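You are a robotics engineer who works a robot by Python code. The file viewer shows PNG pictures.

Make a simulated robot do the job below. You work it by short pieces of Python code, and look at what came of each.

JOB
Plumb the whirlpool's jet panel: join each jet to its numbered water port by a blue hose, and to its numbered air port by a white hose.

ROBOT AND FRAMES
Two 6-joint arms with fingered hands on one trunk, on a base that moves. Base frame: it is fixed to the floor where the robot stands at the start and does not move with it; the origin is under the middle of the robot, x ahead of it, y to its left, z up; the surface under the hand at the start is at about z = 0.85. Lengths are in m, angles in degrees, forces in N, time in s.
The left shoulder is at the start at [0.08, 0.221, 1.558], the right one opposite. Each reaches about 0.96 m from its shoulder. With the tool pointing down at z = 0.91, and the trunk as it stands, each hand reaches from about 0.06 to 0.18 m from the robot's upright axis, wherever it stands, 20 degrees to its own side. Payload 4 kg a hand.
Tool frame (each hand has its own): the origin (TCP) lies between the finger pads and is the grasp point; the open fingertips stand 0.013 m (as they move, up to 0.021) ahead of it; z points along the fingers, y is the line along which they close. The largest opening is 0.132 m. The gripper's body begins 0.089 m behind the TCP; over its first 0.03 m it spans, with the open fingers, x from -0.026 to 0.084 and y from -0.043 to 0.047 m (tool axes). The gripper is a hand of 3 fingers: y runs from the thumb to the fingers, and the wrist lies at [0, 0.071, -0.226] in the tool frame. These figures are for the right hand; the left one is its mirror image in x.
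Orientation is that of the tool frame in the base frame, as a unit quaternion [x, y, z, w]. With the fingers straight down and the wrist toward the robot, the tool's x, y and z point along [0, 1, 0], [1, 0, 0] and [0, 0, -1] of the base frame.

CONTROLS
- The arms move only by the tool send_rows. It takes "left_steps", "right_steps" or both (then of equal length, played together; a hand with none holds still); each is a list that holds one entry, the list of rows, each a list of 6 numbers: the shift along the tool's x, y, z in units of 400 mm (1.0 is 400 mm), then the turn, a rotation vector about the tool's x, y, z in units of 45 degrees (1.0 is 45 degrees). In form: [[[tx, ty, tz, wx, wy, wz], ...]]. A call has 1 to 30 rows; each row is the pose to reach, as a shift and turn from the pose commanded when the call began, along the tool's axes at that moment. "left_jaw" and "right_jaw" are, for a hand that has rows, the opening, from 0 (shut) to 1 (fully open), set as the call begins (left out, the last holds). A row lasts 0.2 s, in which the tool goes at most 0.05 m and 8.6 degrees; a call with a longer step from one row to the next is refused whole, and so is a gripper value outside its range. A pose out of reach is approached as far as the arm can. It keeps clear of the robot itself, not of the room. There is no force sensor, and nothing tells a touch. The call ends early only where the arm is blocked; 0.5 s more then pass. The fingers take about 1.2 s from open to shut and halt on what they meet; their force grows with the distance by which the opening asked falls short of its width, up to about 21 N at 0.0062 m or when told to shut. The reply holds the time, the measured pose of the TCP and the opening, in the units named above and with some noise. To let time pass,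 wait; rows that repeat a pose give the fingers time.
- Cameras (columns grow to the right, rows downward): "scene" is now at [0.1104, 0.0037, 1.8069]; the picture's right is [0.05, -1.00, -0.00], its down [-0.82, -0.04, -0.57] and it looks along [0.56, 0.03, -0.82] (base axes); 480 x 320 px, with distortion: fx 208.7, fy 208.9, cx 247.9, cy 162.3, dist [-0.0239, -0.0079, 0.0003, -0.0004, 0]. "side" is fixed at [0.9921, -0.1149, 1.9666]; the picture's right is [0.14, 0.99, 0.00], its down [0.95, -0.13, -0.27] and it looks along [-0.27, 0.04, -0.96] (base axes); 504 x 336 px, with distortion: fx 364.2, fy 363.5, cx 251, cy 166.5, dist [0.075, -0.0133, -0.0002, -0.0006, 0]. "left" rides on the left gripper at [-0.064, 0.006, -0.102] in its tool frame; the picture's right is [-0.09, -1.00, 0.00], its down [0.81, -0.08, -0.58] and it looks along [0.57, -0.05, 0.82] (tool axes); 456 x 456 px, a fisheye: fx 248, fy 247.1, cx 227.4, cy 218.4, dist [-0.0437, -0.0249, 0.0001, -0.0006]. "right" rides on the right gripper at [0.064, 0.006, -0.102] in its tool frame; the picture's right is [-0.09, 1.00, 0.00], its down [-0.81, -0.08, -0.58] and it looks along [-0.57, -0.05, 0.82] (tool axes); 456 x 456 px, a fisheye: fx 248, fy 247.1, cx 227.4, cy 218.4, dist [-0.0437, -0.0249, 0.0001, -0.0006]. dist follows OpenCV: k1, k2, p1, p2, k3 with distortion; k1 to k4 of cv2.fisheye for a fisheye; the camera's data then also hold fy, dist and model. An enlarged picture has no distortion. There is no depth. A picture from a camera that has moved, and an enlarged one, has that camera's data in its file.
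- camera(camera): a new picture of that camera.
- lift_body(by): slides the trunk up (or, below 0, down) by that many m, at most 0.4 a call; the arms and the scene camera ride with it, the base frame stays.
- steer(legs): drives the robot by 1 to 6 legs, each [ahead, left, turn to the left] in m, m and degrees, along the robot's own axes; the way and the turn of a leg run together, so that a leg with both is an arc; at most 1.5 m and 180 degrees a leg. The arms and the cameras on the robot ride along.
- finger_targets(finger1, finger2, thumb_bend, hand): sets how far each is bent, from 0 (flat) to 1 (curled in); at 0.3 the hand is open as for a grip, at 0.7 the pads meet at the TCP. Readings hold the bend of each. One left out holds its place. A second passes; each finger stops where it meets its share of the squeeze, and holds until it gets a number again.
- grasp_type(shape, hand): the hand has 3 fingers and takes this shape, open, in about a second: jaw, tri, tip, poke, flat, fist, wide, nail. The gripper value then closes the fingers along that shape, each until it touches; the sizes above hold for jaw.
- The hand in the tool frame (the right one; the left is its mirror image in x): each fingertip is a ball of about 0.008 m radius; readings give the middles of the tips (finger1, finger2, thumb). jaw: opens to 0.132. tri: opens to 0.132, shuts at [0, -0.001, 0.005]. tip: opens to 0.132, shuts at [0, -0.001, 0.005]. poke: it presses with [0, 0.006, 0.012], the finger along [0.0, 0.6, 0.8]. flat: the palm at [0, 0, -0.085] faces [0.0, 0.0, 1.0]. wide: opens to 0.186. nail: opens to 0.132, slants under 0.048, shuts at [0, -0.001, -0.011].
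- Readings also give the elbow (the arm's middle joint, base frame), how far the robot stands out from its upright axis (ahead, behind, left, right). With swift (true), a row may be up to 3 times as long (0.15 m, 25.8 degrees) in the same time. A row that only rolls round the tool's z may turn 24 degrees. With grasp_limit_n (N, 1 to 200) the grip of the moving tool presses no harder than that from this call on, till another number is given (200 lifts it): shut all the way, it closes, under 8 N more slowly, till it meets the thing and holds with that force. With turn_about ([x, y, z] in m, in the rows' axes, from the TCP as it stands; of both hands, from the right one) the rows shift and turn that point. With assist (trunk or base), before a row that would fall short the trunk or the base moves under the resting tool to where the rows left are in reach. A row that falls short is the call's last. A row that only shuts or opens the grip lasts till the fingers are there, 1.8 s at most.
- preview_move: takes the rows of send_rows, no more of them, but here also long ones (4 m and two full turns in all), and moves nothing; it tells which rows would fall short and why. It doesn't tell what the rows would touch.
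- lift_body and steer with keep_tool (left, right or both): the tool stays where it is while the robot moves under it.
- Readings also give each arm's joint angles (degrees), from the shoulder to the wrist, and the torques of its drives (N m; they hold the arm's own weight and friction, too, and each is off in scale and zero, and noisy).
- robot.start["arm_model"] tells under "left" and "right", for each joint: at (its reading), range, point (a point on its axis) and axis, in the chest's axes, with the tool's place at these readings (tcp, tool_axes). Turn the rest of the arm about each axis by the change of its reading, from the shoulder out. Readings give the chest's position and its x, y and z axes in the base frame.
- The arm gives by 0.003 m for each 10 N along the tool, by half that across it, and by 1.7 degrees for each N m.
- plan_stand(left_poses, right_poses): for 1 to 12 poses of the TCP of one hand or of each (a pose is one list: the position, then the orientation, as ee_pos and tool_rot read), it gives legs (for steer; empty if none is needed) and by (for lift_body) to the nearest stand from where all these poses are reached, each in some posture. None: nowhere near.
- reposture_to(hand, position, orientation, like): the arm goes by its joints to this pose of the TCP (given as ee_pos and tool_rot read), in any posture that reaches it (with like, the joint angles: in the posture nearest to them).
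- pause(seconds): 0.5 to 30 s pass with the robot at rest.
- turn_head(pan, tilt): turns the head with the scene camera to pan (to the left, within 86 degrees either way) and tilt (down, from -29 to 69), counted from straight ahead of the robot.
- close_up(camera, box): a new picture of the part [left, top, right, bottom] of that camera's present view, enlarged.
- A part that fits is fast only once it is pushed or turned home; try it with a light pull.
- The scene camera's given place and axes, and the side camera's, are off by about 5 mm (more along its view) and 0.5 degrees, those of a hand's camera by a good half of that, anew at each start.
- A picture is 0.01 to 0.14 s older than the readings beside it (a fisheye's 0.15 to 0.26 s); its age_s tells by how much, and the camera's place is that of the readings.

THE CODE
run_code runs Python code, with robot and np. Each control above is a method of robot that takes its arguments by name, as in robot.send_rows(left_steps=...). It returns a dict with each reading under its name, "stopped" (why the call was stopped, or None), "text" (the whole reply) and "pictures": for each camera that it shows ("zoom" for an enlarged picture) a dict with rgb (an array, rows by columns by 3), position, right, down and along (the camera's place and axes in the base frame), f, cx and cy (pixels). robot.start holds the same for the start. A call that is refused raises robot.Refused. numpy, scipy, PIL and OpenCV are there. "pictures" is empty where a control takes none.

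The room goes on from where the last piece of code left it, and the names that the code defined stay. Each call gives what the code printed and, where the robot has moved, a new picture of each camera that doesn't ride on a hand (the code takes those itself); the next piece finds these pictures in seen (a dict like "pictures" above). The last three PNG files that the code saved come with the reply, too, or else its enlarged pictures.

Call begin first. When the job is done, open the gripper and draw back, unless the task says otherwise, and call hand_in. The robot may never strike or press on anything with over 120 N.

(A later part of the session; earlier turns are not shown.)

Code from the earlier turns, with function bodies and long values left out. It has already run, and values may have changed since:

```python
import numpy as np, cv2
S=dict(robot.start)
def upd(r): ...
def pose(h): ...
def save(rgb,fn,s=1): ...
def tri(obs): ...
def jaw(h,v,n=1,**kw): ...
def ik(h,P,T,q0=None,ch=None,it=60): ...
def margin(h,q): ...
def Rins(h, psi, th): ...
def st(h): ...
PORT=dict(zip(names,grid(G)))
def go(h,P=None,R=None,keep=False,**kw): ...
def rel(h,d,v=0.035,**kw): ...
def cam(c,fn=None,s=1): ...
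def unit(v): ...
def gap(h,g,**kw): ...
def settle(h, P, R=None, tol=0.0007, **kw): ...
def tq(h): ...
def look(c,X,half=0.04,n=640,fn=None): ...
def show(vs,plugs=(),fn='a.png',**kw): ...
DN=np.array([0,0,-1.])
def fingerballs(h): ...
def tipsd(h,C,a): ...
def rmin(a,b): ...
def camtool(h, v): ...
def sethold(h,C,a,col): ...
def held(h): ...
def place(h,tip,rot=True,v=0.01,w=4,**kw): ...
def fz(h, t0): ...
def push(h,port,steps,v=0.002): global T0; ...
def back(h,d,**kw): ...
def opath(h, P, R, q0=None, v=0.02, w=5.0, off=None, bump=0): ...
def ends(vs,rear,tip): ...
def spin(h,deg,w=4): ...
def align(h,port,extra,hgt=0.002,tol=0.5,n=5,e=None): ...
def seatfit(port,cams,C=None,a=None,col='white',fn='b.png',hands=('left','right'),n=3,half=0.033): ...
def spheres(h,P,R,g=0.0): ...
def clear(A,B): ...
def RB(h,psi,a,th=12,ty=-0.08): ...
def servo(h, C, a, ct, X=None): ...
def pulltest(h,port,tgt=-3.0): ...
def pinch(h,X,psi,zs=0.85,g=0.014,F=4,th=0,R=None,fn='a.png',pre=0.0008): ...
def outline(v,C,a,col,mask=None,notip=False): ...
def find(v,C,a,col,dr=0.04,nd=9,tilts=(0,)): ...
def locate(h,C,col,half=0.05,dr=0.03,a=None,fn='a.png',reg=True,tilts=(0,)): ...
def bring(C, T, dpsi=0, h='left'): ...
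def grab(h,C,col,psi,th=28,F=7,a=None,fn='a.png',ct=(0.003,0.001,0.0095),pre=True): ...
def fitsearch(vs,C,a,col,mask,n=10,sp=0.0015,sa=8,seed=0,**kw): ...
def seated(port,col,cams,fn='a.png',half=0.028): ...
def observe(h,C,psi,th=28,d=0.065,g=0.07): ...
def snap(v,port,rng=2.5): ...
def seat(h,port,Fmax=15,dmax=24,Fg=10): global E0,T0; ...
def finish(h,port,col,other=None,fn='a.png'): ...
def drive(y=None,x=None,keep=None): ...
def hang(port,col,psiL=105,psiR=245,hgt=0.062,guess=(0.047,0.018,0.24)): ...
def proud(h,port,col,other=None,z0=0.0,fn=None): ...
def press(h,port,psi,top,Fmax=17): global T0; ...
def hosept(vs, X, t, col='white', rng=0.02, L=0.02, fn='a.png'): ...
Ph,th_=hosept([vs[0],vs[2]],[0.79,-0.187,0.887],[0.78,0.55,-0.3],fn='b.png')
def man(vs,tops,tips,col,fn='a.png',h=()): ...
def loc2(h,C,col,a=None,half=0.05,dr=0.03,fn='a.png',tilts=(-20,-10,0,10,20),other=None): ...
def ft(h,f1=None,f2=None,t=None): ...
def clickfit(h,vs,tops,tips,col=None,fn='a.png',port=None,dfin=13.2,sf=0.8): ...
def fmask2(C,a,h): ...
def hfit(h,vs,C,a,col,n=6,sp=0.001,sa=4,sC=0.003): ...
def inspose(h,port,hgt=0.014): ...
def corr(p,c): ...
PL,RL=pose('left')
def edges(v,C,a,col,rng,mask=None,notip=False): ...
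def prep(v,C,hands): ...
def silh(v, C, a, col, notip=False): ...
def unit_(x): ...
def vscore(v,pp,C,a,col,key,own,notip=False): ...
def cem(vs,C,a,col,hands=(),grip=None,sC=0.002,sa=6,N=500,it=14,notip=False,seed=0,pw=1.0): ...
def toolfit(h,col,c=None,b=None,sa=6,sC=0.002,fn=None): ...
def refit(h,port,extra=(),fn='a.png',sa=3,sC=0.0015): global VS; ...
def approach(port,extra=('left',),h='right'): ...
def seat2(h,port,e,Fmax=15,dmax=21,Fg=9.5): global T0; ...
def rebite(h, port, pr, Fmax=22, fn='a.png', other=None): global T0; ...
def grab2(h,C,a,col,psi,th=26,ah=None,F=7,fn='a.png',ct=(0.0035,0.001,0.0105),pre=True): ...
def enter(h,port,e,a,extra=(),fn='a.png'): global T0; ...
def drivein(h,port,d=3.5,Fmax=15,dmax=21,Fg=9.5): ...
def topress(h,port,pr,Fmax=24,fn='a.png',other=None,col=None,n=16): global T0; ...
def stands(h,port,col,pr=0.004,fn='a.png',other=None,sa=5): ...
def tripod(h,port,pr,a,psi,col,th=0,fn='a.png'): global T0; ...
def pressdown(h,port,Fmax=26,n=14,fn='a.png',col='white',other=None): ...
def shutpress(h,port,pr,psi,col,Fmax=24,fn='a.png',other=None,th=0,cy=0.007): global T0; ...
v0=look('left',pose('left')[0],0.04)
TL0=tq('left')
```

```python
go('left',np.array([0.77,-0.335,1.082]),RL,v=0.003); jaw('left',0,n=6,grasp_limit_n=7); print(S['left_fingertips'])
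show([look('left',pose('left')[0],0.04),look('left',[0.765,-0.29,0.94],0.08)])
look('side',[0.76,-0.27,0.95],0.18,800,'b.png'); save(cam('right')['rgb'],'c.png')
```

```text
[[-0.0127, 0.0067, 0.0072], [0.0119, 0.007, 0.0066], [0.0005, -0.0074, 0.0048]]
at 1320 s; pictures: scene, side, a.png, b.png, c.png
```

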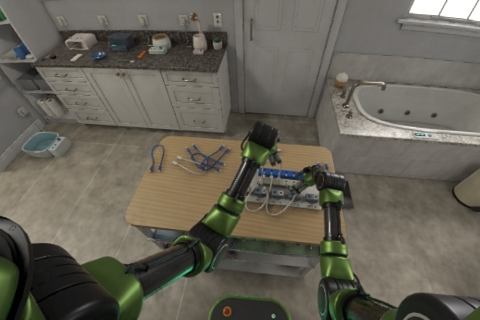

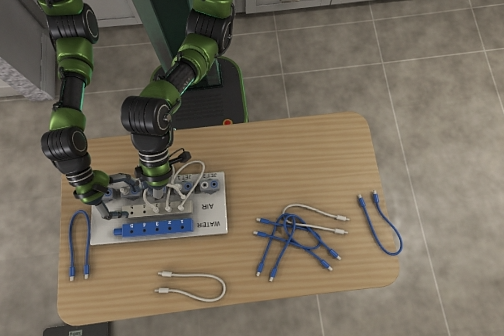

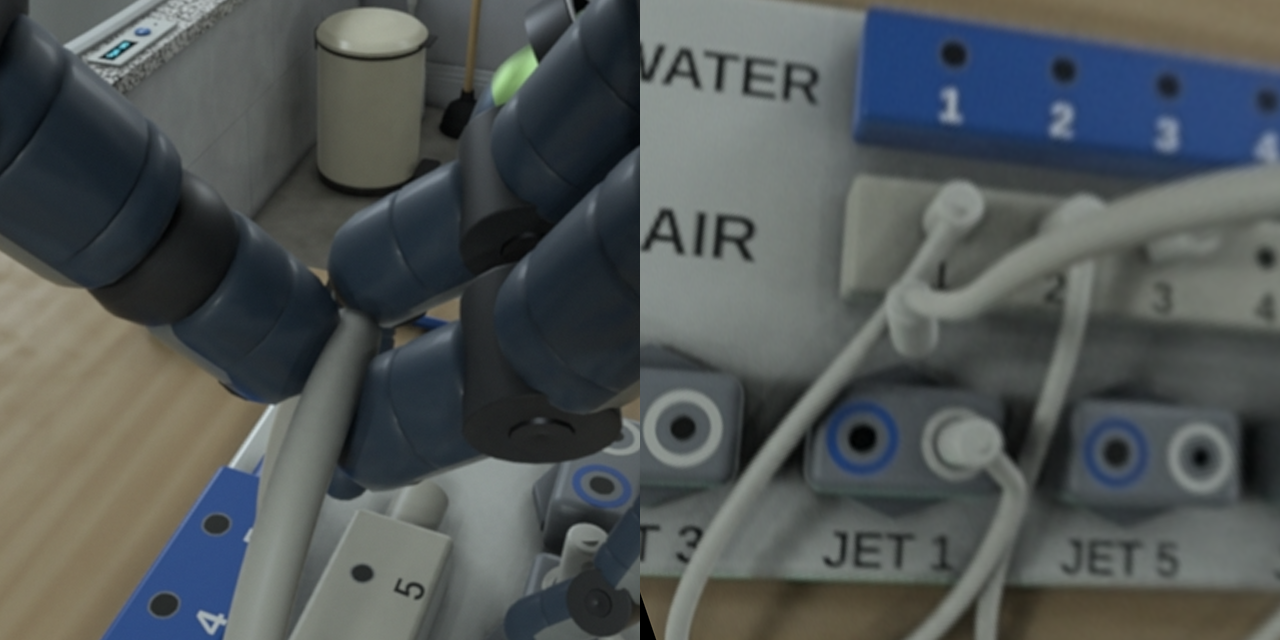

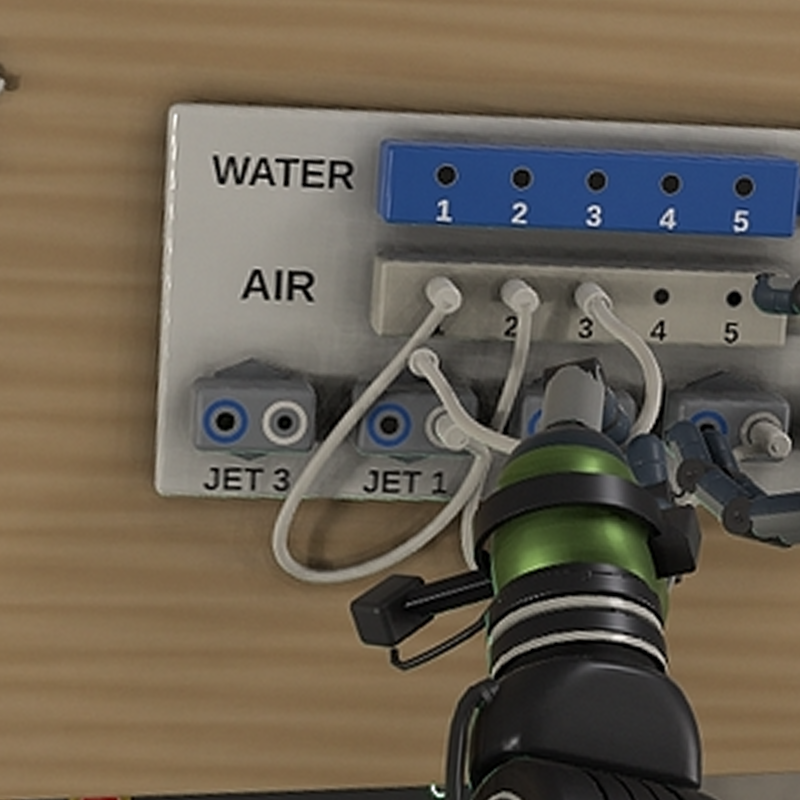

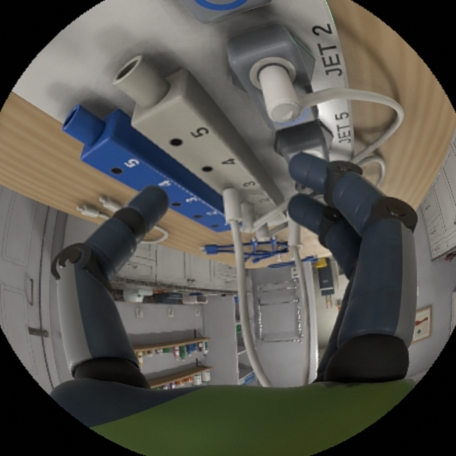

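```python
observe('right',np.array([0.78,-0.33,0.95]),255,th=25,d=0.12,g=0.09)
TL0=tq('left')
for P_ in ([0.785,-0.315,1.083],[0.79,-0.29,1.072],[0.795,-0.265,1.055],[0.795,-0.24,1.03]):
    go('left',np.array(P_),RL,v=0.005); F=fz('left',TL0); print(P_,F)
    if np.linalg.norm(F)>4: break
show([look('left',pose('left')[0],0.04),look('left',[0.78,-0.22,0.90],0.09)])
look('side',[0.76,-0.22,0.93],0.18,800,'b.png')
```

```text
[0.785, -0.315, 1.083] [-0.1  0.4 -0.2]
[0.79, -0.29, 1.072] [-1.1  1.1  2.1]
[0.795, -0.265, 1.055] [-0.9  0.8  0.9]
[0.795, -0.24, 1.03] [-0.7  1.2  1.5]
at 1330 s; pictures: scene, side, a.png, b.png
```

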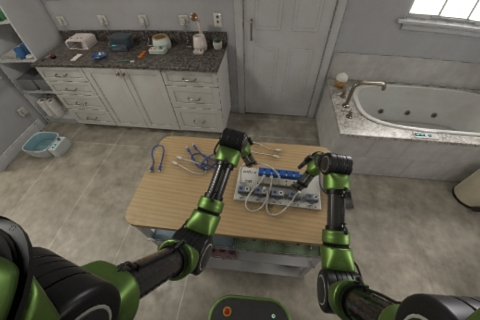

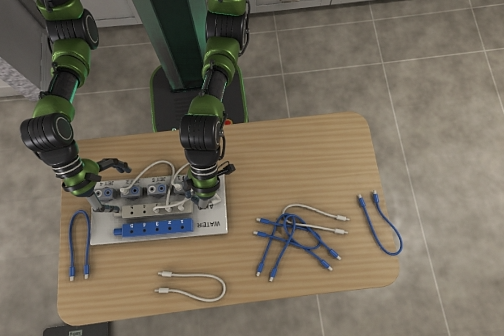

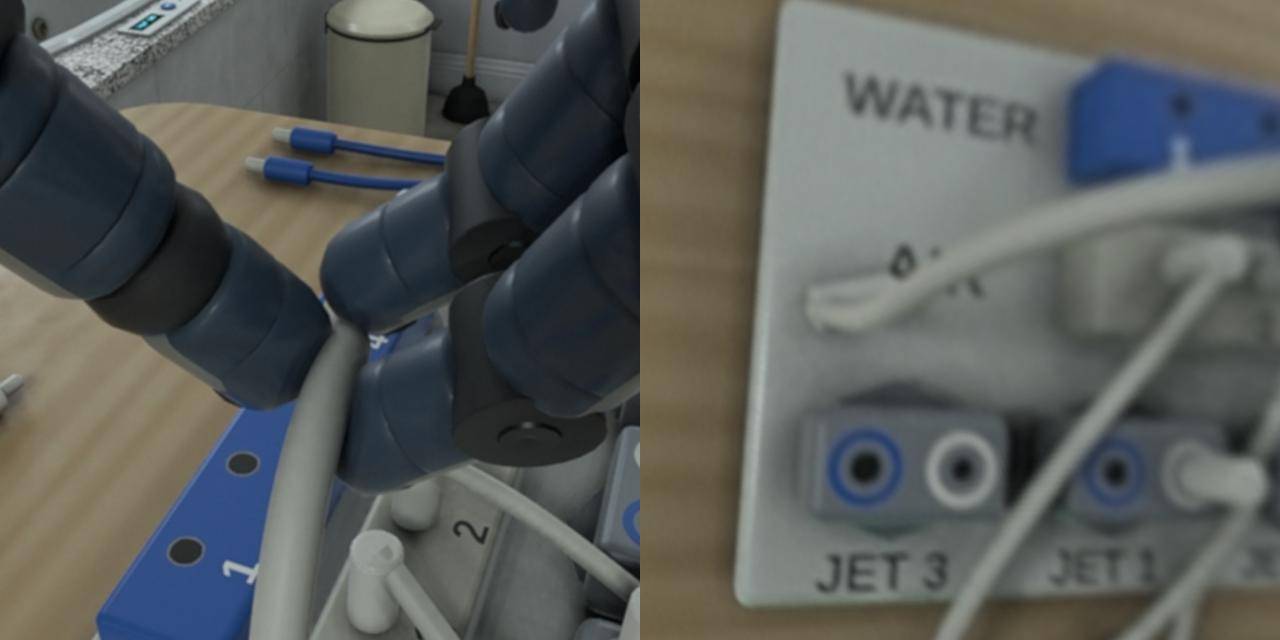

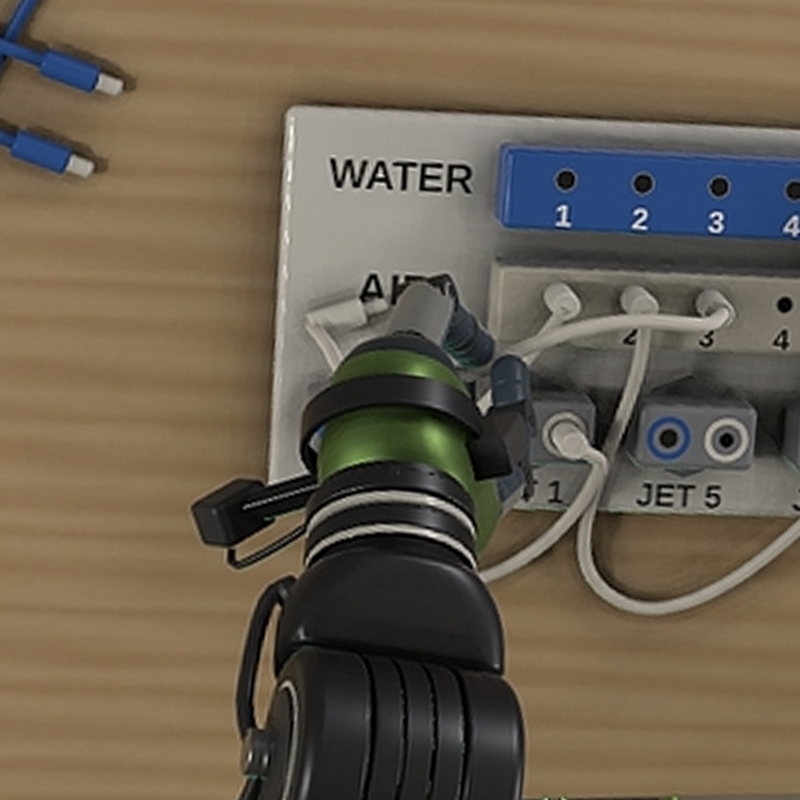

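```python
for P_ in ([0.795,-0.225,1.0],[0.795,-0.212,0.97],[0.795,-0.205,0.945]):
    go('left',np.array(P_),RL,v=0.006)
v0=look('side',[0.76,-0.22,0.93],0.18,640)
gap('left',0.04,grasp_limit_n=10); jaw('left',0.04/0.132,n=4); rel('left',[0,0.03,0.07],v=0.012)
go('left',np.array([0.72,-0.08,1.02]),Rins('left',125,25),v=0.02)
show([v0,look('side',[0.76,-0.22,0.9],0.18,640)],fn='b.png')
show([look('left',[0.78,-0.22,0.9],0.13),look('right',[0.78,-0.24,0.9],0.1)])
```

```text
at 1342 s; pictures: scene, side, b.png, a.png
```

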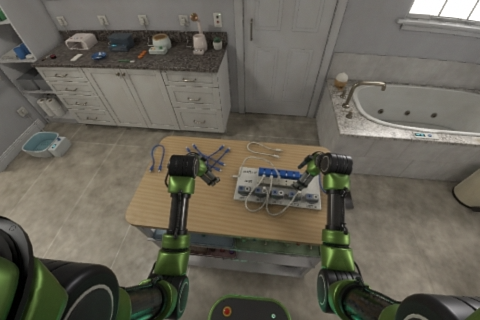

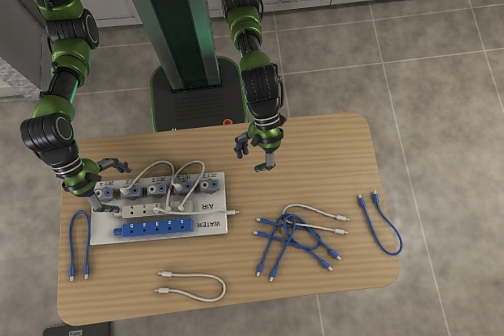

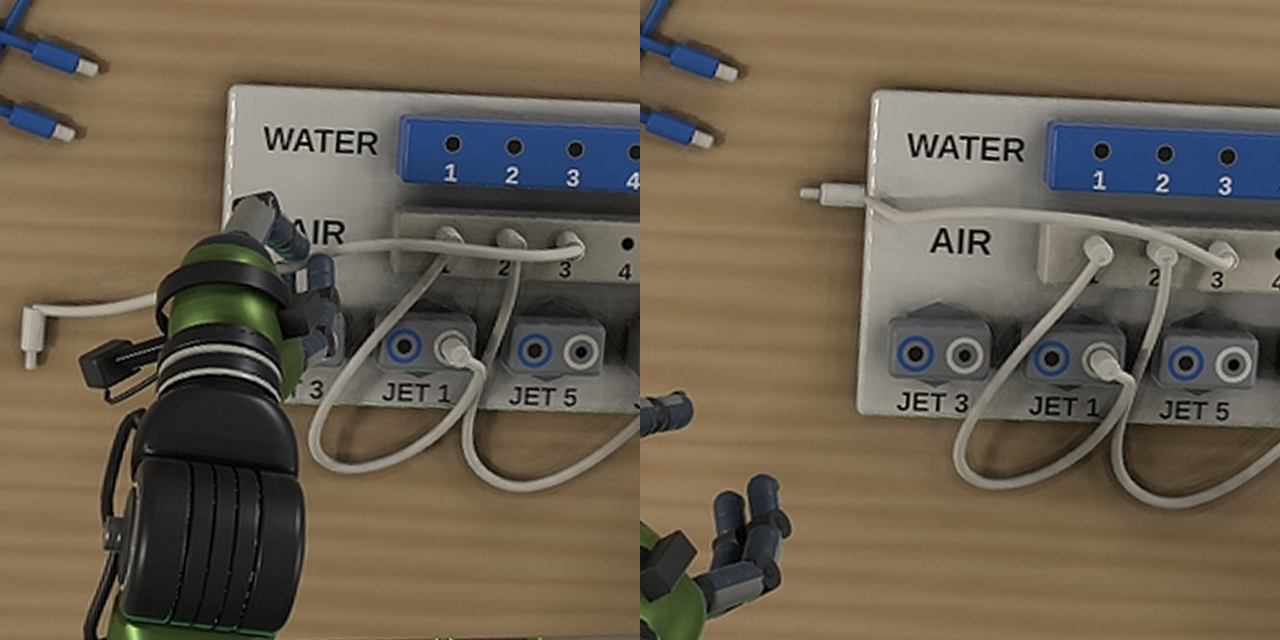

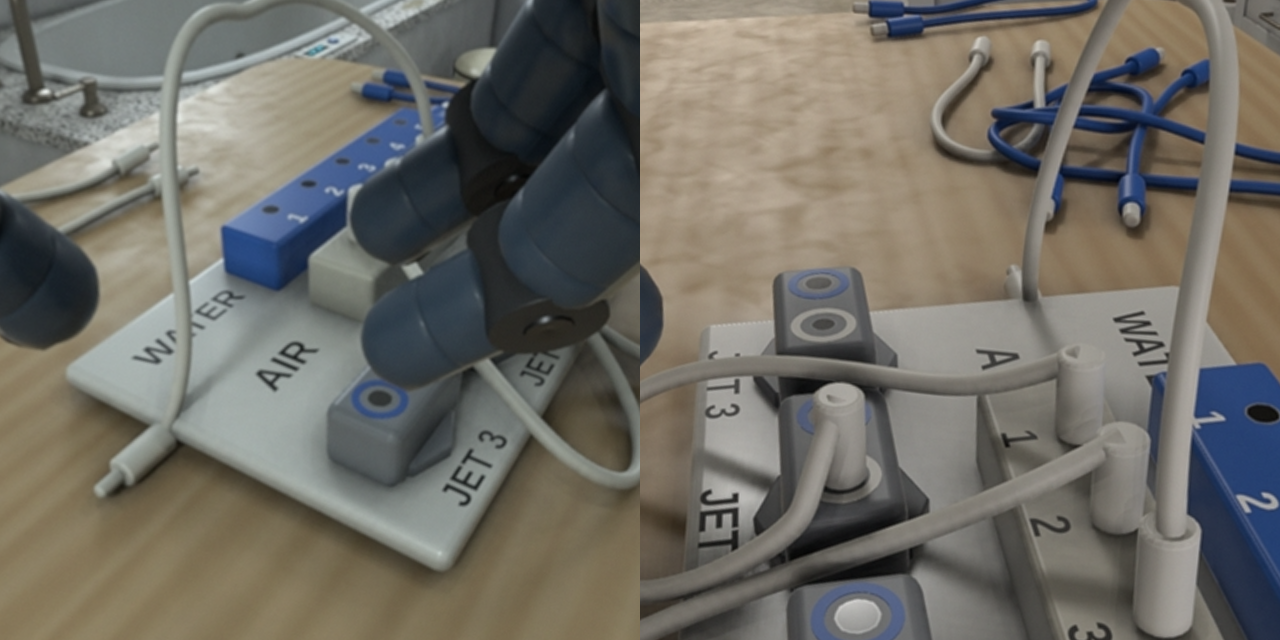

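```python
gap('left',0.11,grasp_limit_n=10); go('left',np.array([0.66,-0.12,1.0]),Rins('left',150,35),v=0.02)
X=np.array([0.815,-0.25,0.95])
vs=[look('left',X,0.13),look('side',X,0.13),look('right',X,0.11)]
show(vs)
```

```text
at 1345 s; pictures: scene, side, a.png
```

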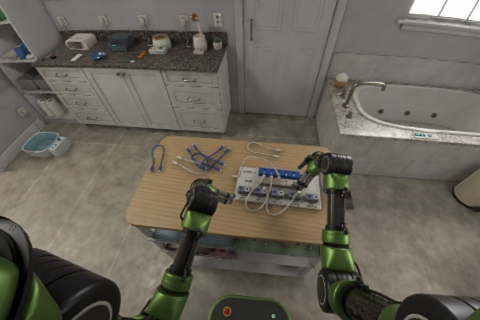

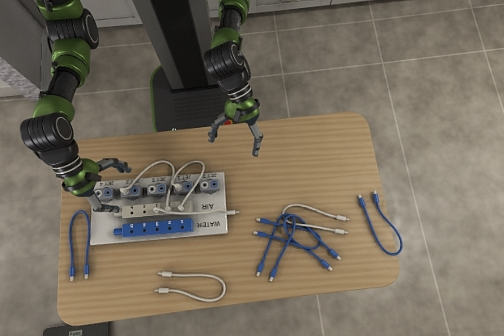

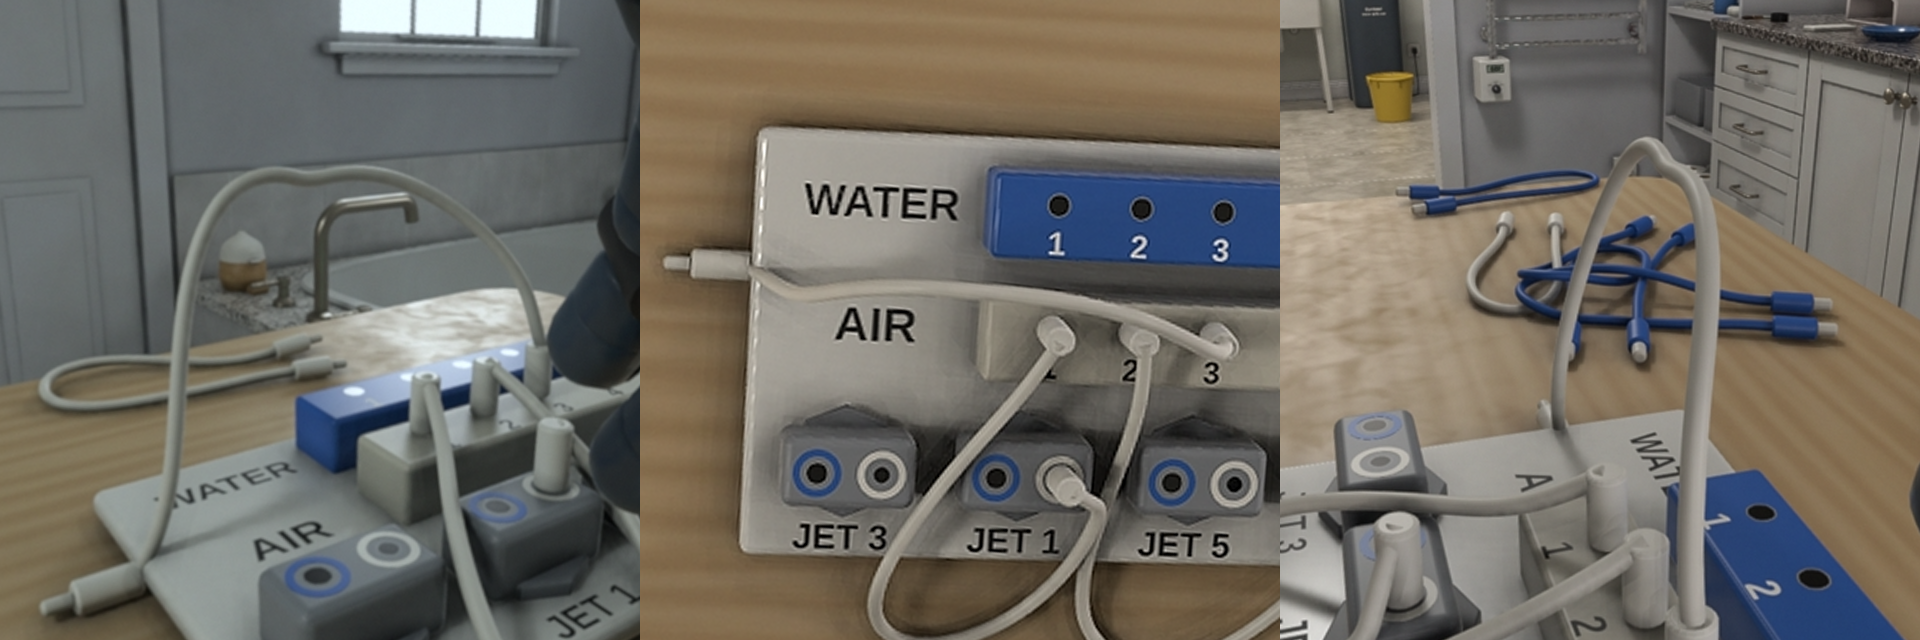

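```python
def curve(vA,ptsA,vB,polyB):
    B=np.array(polyB,float); s=np.r_[0,np.cumsum(np.linalg.norm(np.diff(B,axis=0),axis=1))]; t=np.arange(0,s[-1],1.5); B=np.c_[np.interp(t,s,B[:,0]),np.interp(t,s,B[:,1])]
    out=[]
    for p in ptsA:
        rs=[tri([(vA,p),(vB,b)]) for b in B]; j=int(np.argmin([r[1].sum() for r in rs])); out.append(rs[j][0]); print(p,rs[j][0].round(4),round(rs[j][1].sum()*1000,1))
    out=np.array(out); print('cum',np.r_[0,np.cumsum(np.linalg.norm(np.diff(out,axis=0),axis=1))].round(3)); return out
ptsA=[(143,566),(165,510),(177,420),(183,320),(195,245),(218,198),(260,175),(305,178),(360,172),(430,190),(495,245),(530,300),(538,350)]
polyB=[(110,265),(135,285),(175,294),(250,290),(330,291),(420,299),(490,314),(550,340),(585,353)]
H=curve(vs[0],ptsA,vs[1],polyB)
show(vs,pts=list(H))
```

```text
(143, 566) [ 0.8242 -0.1712  0.8605] 0.1
(165, 510) [ 0.82   -0.1801  0.8843] 0.0
(177, 420) [ 0.8229 -0.1885  0.9188] 0.2
(183, 320) [ 0.828  -0.1958  0.9563] 0.2
(195, 245) [ 0.8327 -0.2044  0.9833] 0.2
(218, 198) [ 0.8358 -0.2168  0.9997] 0.1
(260, 175) [ 0.8363 -0.2362  1.0071] 0.2
(305, 178) [ 0.8345 -0.2567  1.0046] 0.0
(360, 172) [ 0.8316 -0.2833  1.0056] 0.2
(430, 190) [ 0.822  -0.315   0.9964] 0.2
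(495, 245) [ 0.8073 -0.343   0.9709] 0.1
(530, 300) [ 0.7983 -0.3593  0.9442] 0.2
(538, 350) [ 0.7944 -0.3633  0.9198] 0.1
cum [0.    0.026 0.061 0.1   0.129 0.149 0.17  0.191 0.218 0.252 0.293 0.325 0.35 ]
at 1345 s; pictures: a.png
```

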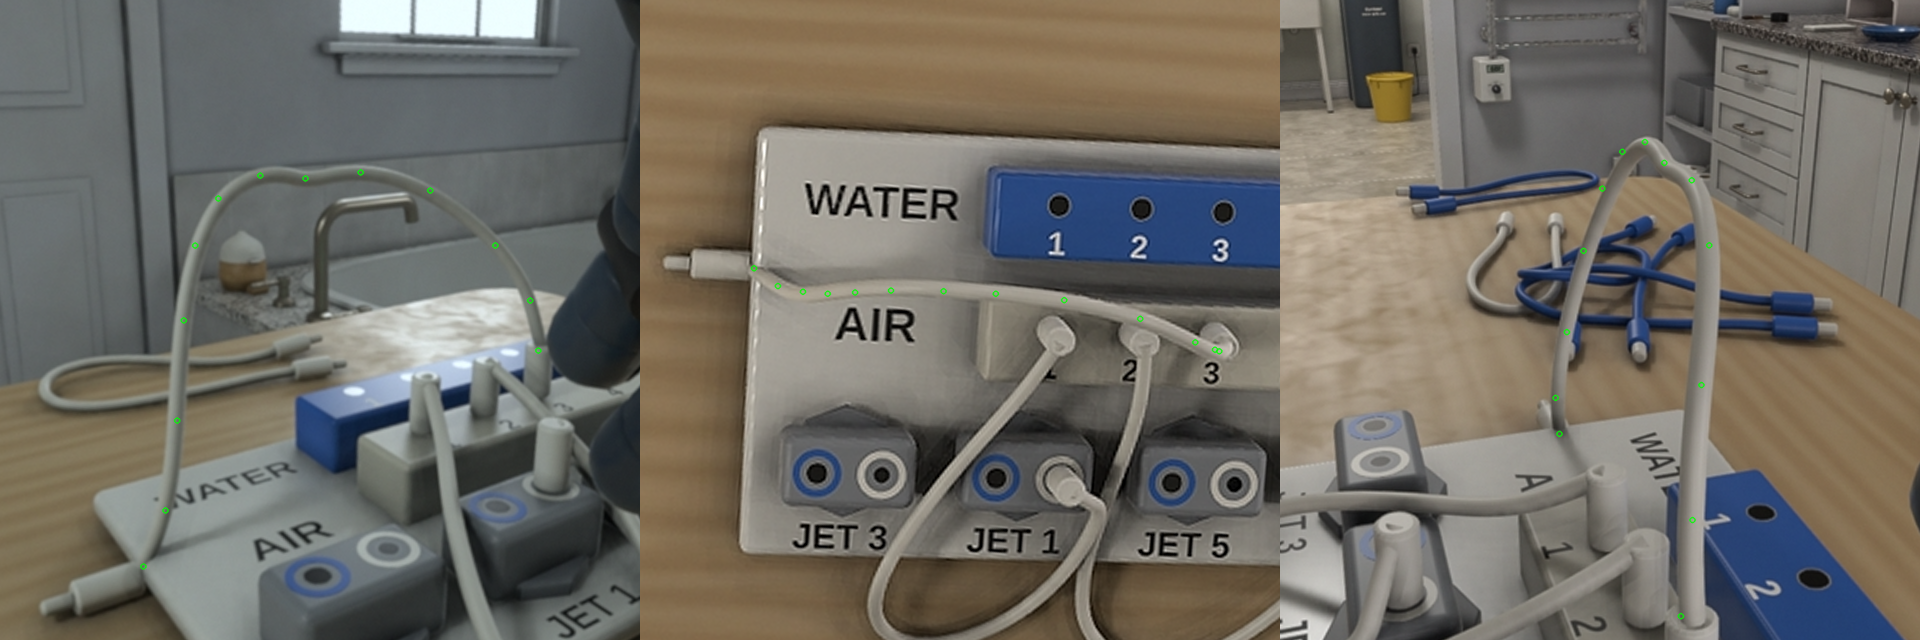

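```python
Xp=np.array([0.826,-0.193,0.942])
for psi in (245,255,265):
  for th in (-35,-50):
    R=Rins('right',psi,th); q,e=ik('right',Xp,R); print(psi,th,q.round(),round(e,4),margin('right',q) if True else '')
for psi,th in((265,15),(275,15)):
    q,e=ik('right',np.array([0.745,-0.295,0.99]),Rins('right',psi,th)); print(psi,th,q.round(),round(e,4))
for psi in (105,115):
    q,e=ik('left',np.array([0.738,-0.223,0.93]),RB('left',psi,DN,17,-0.18)); print(psi,q.round(),round(e,4))
print(S['robot x, y, heading'],S['chest position'])
```

```text
245 -35 [ -37.   64.    0.    3.  -49.  -76. -116.] 0.095 [ 70.0864  59.835    0.5207 115.3955  39.0549  56.1771]
245 -50 [ -39.   62.    0.    4.  -52.  -86. -123.] 0.141 [ 68.4887  61.7835   2.3813 111.7583  29.2857  49.4853]
255 -35 [ -38.   64.    0.    2.  -52.  -69. -121.] 0.0761 [ 69.1773  60.3234   0.0169 112.2925  46.098   51.2177]
255 -50 [ -40.   61.    0.    5.  -56.  -79. -127.] 0.1194 [ 67.0938  62.9428   2.8942 107.5334  36.0517  44.7161]
265 -35 [ -38.   63.    0.    2.  -54.  -62. -126.] 0.0564 [ 68.5361  61.1018   0.     109.5537  53.0644  46.3851]
265 -50 [ -41.   60.    0.    5.  -60.  -72. -131.] 0.0957 [ 65.9854  64.1131   3.2464 103.5855  43.2653  40.7012]
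265 15 [ -18.   17.    0.   94.   -4.  -69. -152.] 0.0
275 15 [ -16.   18.    0.   92.    5.  -68. -164.] 0.0
105 [ -13.   17.    0.   85.   -3.  -69. -143.] 0.0
115 [ -15.   16.    0.   86.   -9.  -70. -132.] 0.0001
[0.1398, -0.2691, -0.4] [0.1402, -0.2707, 1.4693]
at 1345 s; pictures: none, as the robot has not moved
```

```python
rel('right',[-0.03,0,0.11],v=0.025); go('left',np.array([0.62,-0.08,1.08]),Rins('left',130,25),v=0.025)
drive(y=-0.11,x=0.16)
for psi in (250,260):
  for th in (-40,-50):
    R=Rins('right',psi,th); q,e=ik('right',Xp,R); print(psi,th,q.round(),round(e,4), clear(spheres('right',Xp,R,0.04),spheres('left',*pose('left'),0.11)))
for psi,th in((255,15),(265,15)):
    q,e=ik('right',np.array([0.745,-0.295,0.99]),Rins('right',psi,th)); print(psi,th,q.round(),round(e,4))
print(pose('left')[0],pose('right')[0])
```

```text
drive None [0.1587, -0.1145, -0.1]
250 -40 [ -28.   53.    0.   18.  -56.  -74. -129.] 0.0191 0.13065948524377208
250 -50 [ -30.   52.    0.   17.  -60.  -80. -133.] 0.0474 0.11377938185042788
260 -40 [ -29.   48.    0.   25.  -57.  -69. -137.] 0.0001 0.119836839274053
260 -50 [ -31.   51.    0.   17.  -63.  -72. -136.] 0.0242 0.095483983096947
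255 15 [  -1.    9.    0.  104.    1.  -71. -159.] 0.0
265 15 [   1.   10.    0.  103.   10.  -72. -170.] 0.0
[0.6432 0.0746 1.0785] [ 0.7368 -0.2757  1.1197]
at 1350 s; pictures: scene, side
```

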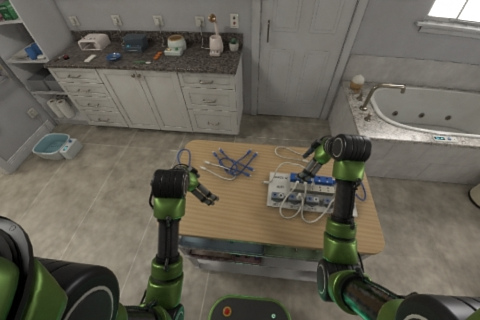

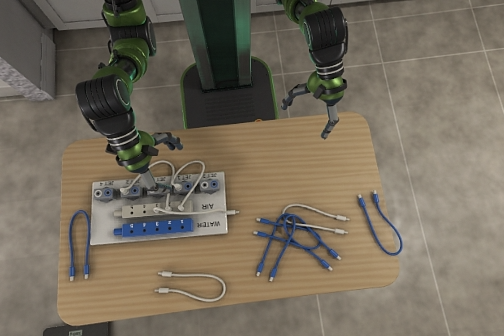

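```python
t=unit([0.14,-0.22,0.96])
def Rp(h,psi,th,t):
    R=Rins(h,psi,th); y=R[:,1]; y2=unit(y-t*(y@t)); return rmin(y,y2)@R
for psi in (270,280,290,300):
  for th in (-45,-55,-62):
    R=Rp('right',psi,th,t); q,e=ik('right',Xp,R); print(psi,th,q.round(),round(e,4),'off-x',round(np.degrees(np.arccos(abs(R[:,0]@t)))),round(clear(spheres('right',Xp,R,0.04),spheres('left',*pose('left'),0.11)),3))
```

```text
270 -45 [ -30.   46.    0.   29.  -54.  -66. -153.] 0.0 off-x 32 0.113
270 -55 [ -32.   57.    0.    2.  -66.  -63. -140.] 0.0138 off-x 22 0.085
270 -62 [ -33.   49.    0.   17.  -68.  -69. -149.] 0.0292 off-x 15 0.072
280 -45 [ -30.   35.    0.   48.  -51.  -63. -165.] 0.0 off-x 31 0.098
280 -55 [ -33.   39.    0.   35.  -64.  -63. -158.] 0.0001 off-x 21 0.078
280 -62 [ -34.   49.    0.   12.  -75.  -62. -145.] 0.0011 off-x 14 0.07
290 -45 [ -30.   28.    0.   60.  -48.  -57. -172.] 0.0085 off-x 30 0.083
290 -55 [ -33.   29.    0.   52.  -61.  -57. -167.] 0.0 off-x 20 0.058
290 -62 [ -34.   32.    0.   44.  -71.  -57. -161.] 0.0 off-x 13 0.049
300 -45 [ -29.   21.    0.   70.  -43.  -50. -172.] 0.059 off-x 30 0.083
300 -55 [ -32.   22.    0.   64.  -58.  -49. -172.] 0.0155 off-x 20 0.056
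300 -62 [ -34.   23.    0.   58.  -69.  -49. -168.] 0.0 off-x 13 0.046
at 1350 s; pictures: none, as the robot has not moved
```

```python
rel('left',[0,0.07,0],v=0.025)
R=Rp('right',282,-56,t); gap('right',0.035,grasp_limit_n=10)
go('right',np.array([0.77,-0.2,1.11]),Rins('right',265,0),v=0.02)
go('right',Xp-R[:,2]*0.06+[0,0,0.06],R,v=0.02,w=5)
go('right',Xp-R[:,2]*0.028,R,v=0.012); st('right')
vs=[look('right',Xp,0.05),look('left',Xp,0.06),look('side',Xp,0.06)]
Ph,th_=hosept(vs[:2],Xp,t,rng=0.012,fn=None); show(vs,pts=[Ph-th_*0.01,Ph,Ph+th_*0.01]); print(R.T@(Ph-pose('right')[0]))
```

```text
Traceback (most recent call last):
  File "code186", line 4, in <module>
    go('right',Xp-R[:,2]*0.06+[0,0,0.06],R,v=0.02,w=5)
    ~~^^^^^^^^^^^^^^^^^^^^^^^^^^^^^^^^^^^^^^^^^^^^^^^^
  File "code17", line 5, in go
    return _go(h,P,R,**kw)
  File "code10", line 7, in go
    if not ok: raise Short('model says unreachable %s'%q.round())
               ^^^^^^^^^^^^^^^^^^^^^^^^^^^^^^^^^^^^^^^^^^^^^^^^^^
Short: model says unreachable [ -29.   30.    0.   84.  -37.  -83. -172.]
at 1356 s; pictures: scene, side
```

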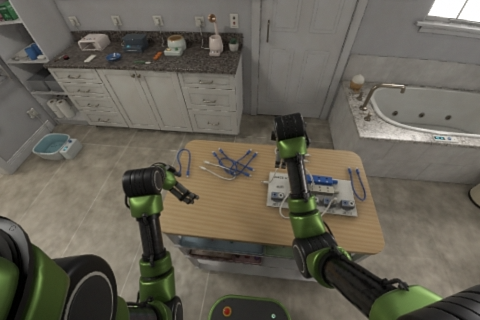

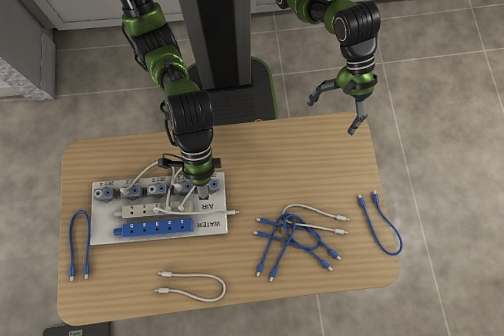

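```python
go('right',np.array([0.79,-0.15,1.06]),Rins('right',255,-25),v=0.02,w=5)
go('right',Xp-R[:,2]*0.06+[0,0,0.02],Rp('right',274,-50,t),v=0.02,w=5)
go('right',Xp-R[:,2]*0.028,R,v=0.012); st('right')
vs=[look('right',Xp,0.05),look('left',Xp,0.06),look('side',Xp,0.06)]
Ph,th_=hosept(vs[:2],Xp,t,rng=0.012,fn=None); show(vs,pts=[Ph-th_*0.01,Ph,Ph+th_*0.01]); print(R.T@(Ph-pose('right')[0]))
```

```text
right P [ 0.8229 -0.1688  0.9582] err [0.881  1.3045 0.5812] rot [-0.1  0.2  0.1] q [-35.3, 37.9, 0.0, 40.6, -63.3, -65.3, -160.9] gap 0.0349
hose [ 0.8391 -0.2086  0.9365] [-0.18  0.38  0.91] angle between planes 39
[ 0.0064 -0.0085  0.0469]
at 1362 s; pictures: scene, side, a.png
```

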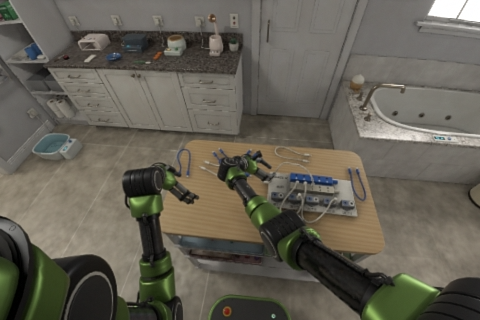

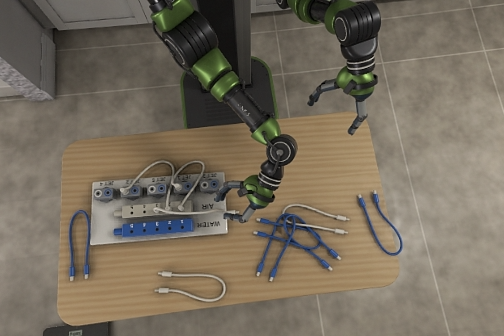

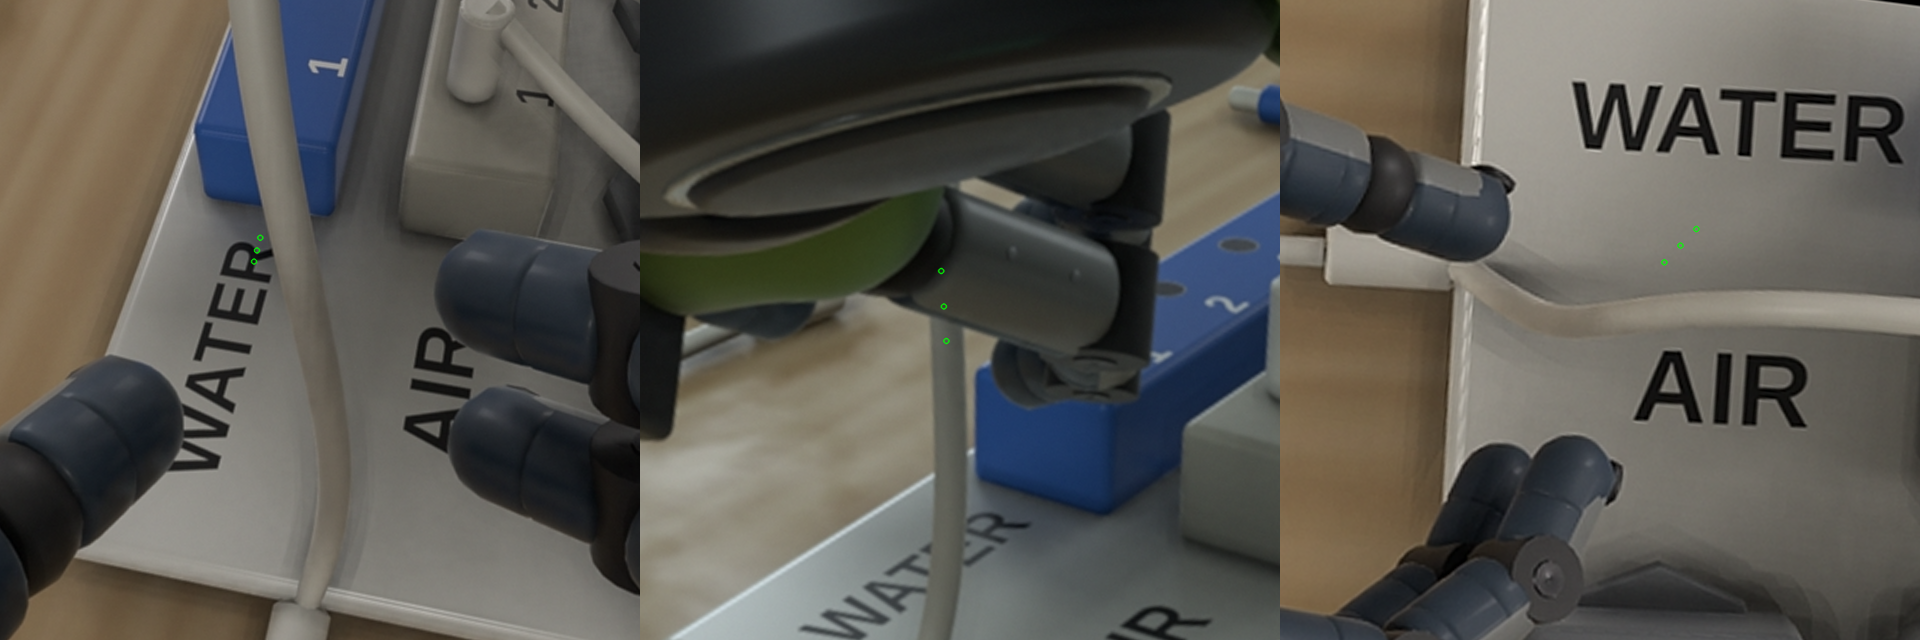

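```python
Xh=curve(vs[0],[(308,320)],vs[1],[(305,250),(307,330),(309,450),(303,560)])[0]
settle('right',Xh-R@np.array([0,0,0.003]),R,v=0.008)
v0=look('right',Xh,0.035)
jaw('right',0,n=8,grasp_limit_n=5); print(S['right_fingertips'])
show([v0,look('right',Xh,0.035),look('side',Xh,0.04)])
```

```text
(308, 320) [ 0.8274 -0.1906  0.9454] 0.0
cum [0.]
[[0.0121, 0.0071, 0.0066], [-0.0121, 0.0058, 0.0065], [-0.0001, -0.0127, 0.0053]]
at 1367 s; pictures: scene, side, a.png
```

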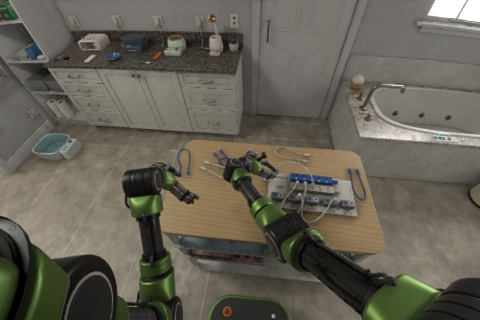

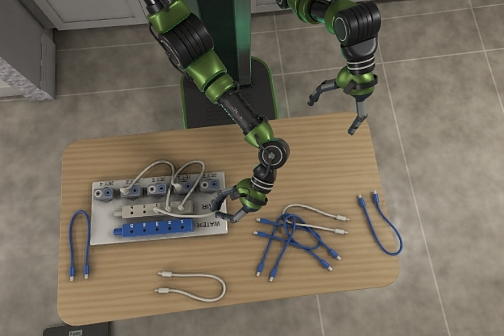

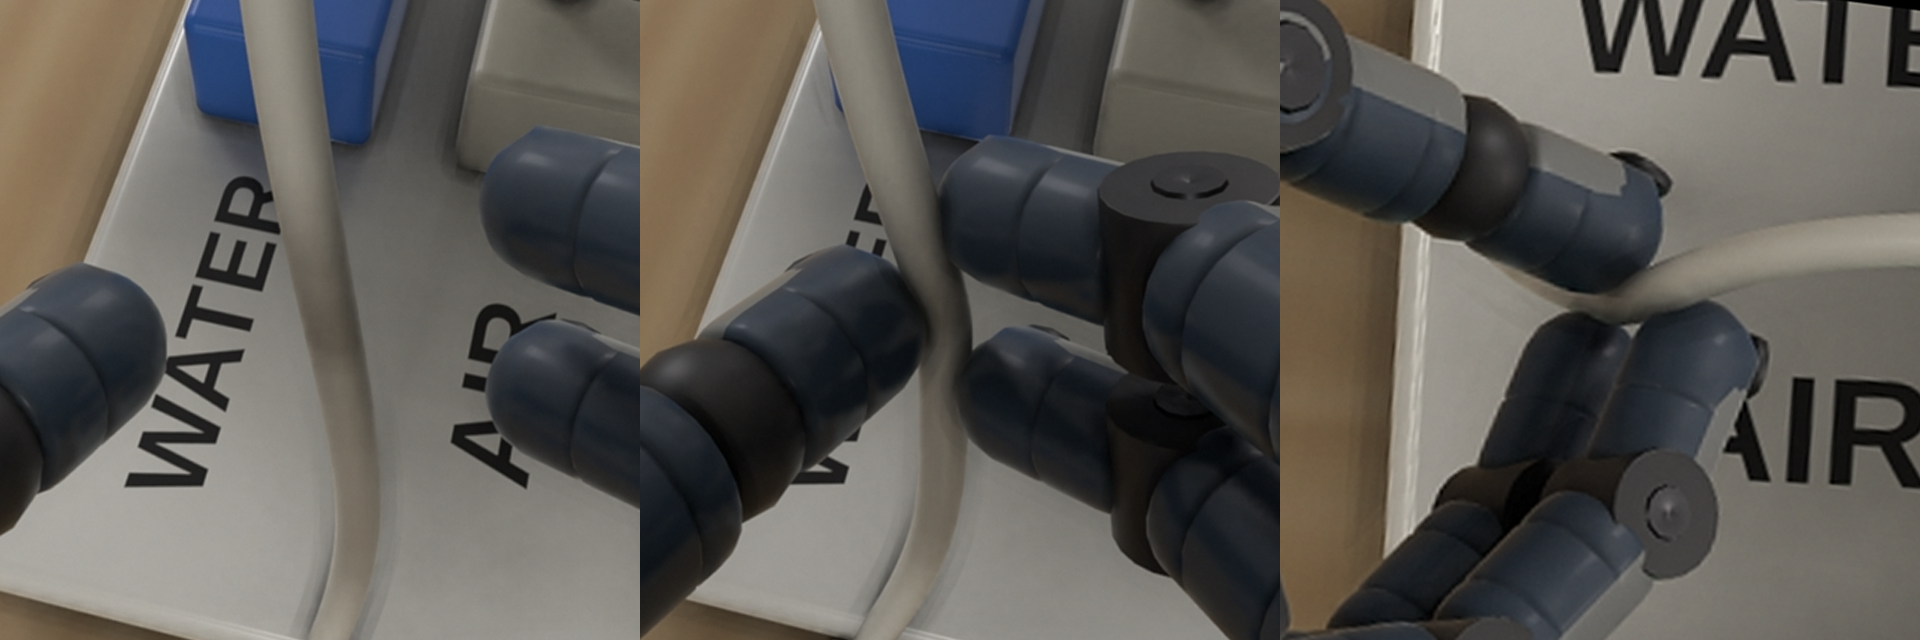

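```python
go('right',np.array([0.815,-0.20,0.985]),Rp('right',272,-45,t),v=0.01,w=3)
go('right',np.array([0.79,-0.24,1.02]),Rins('right',260,-20),v=0.01,w=3)
go('right',np.array([0.755,-0.285,1.02]),Rins('right',255,10),v=0.01,w=3); print(S['right_fingertips'])
T=PORT['J3a']+[0,0,0.065]
observe('left',T,112,th=26,d=0.09,g=0.09); upd(robot.pause(seconds=1.5))
show([look('left',T,0.07),look('right',T,0.08)])
look('side',[0.76,-0.28,0.95],0.16,800,'b.png')
```

```text
[[0.0121, 0.0049, 0.0061], [-0.0118, 0.0008, 0.0035], [-0.0006, -0.0102, 0.0042]]
at 1382 s; pictures: scene, side, a.png, b.png
```

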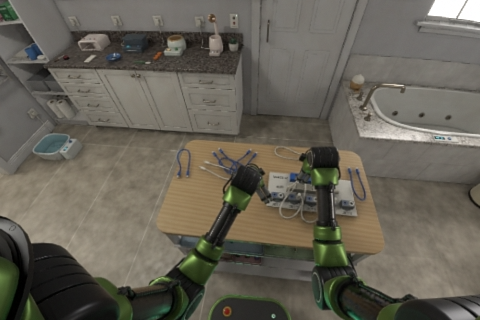

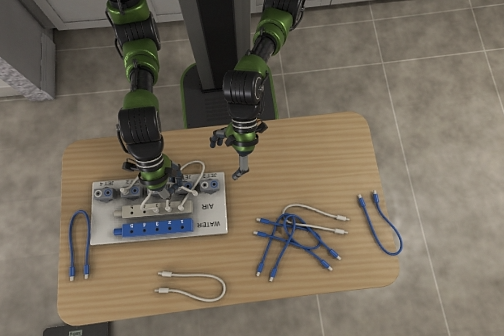

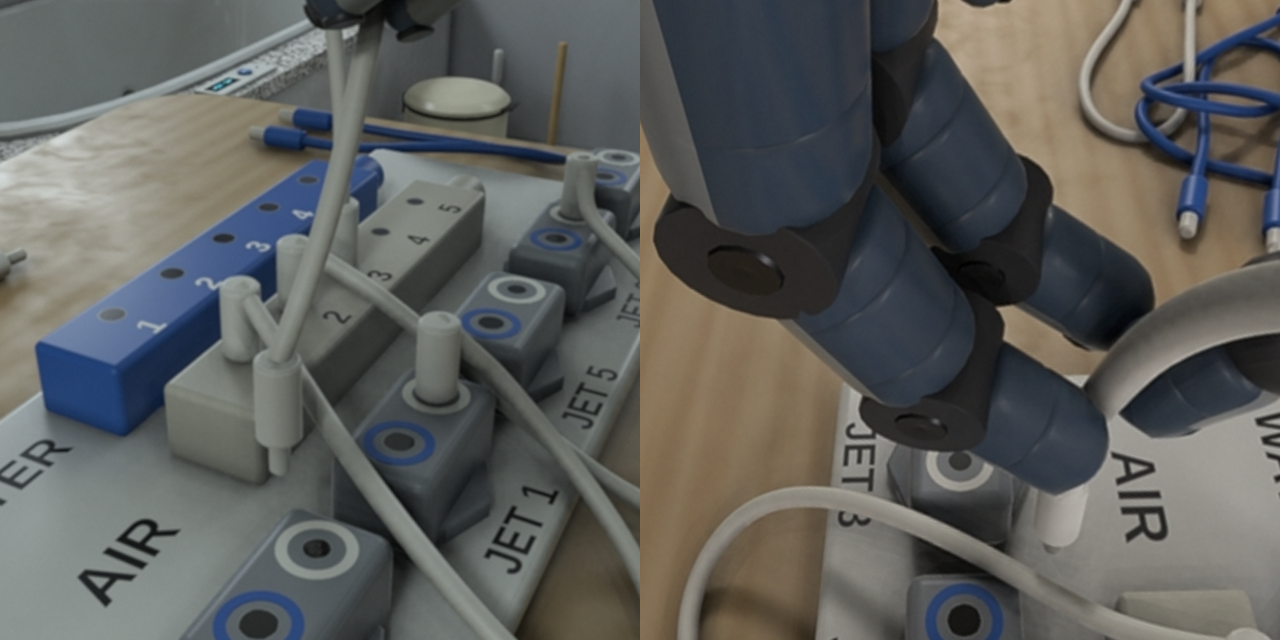

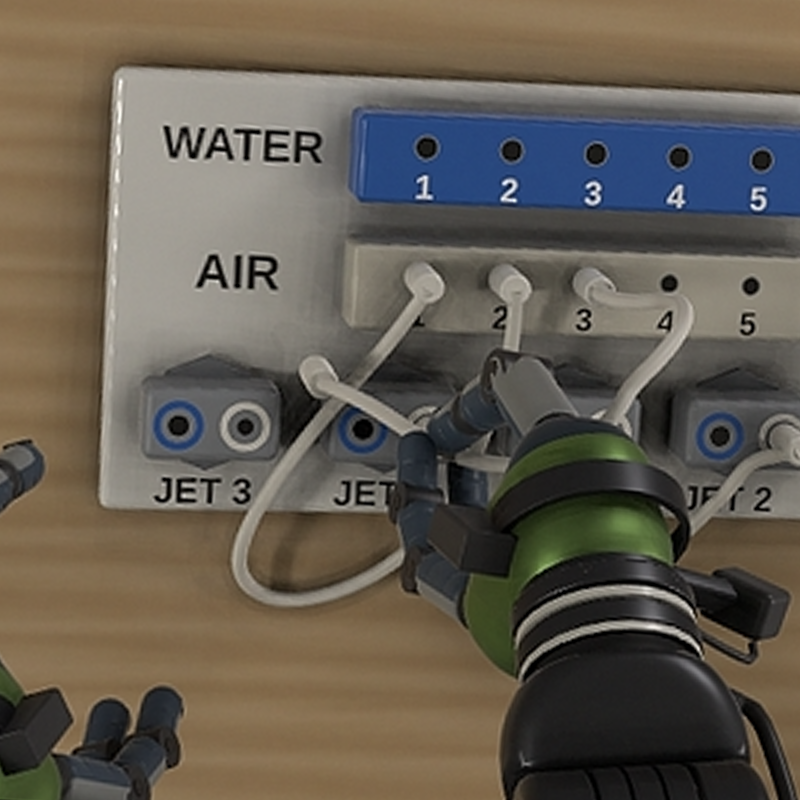

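```python
C,a=loc2('left',np.array([0.763,-0.24,0.925]),'white',None,0.04,0.025,fn=None,tilts=(-8,0,8))
T=PORT['J3a']+[0.003,0.003,0.058]; bring(C,T,h='right'); print(S['right_fingertips'],pose('right')[0])
C,a=loc2('left',T,'white',None,0.04,0.02,tilts=(-8,0,8))
for psi in (100,110,120):
    Rg=RB('left',psi,DN,25,0.0); Ri=RB('left',psi,DN,17,-0.18); ct=np.array([-0.0035,0.001,0.0105])
    print(psi,[round(clear(spheres('left',C-R_@ct,R_,g),spheres('right',*pose('right'))),3) for R_,g in((Rg,0.034),(Ri,0.005))])
```

```text
found 0.74 [ 0.7629 -0.2493  0.9157] [-0.     0.003 -1.   ] [(100, 0.02)]
[[0.0121, 0.0049, 0.0061], [-0.0118, 0.0008, 0.0035], [-0.0006, -0.0102, 0.0042]] [ 0.7307 -0.2567  1.0575]
found 0.7 [ 0.7353 -0.2114  0.9565] [ 0.011 -0.015 -1.   ] [(102, 0.08)]
100 [np.float64(0.029), np.float64(0.018)]
110 [np.float64(0.024), np.float64(0.015)]
120 [np.float64(0.019), np.float64(0.011)]
at 1386 s; pictures: scene, side, a.png
```

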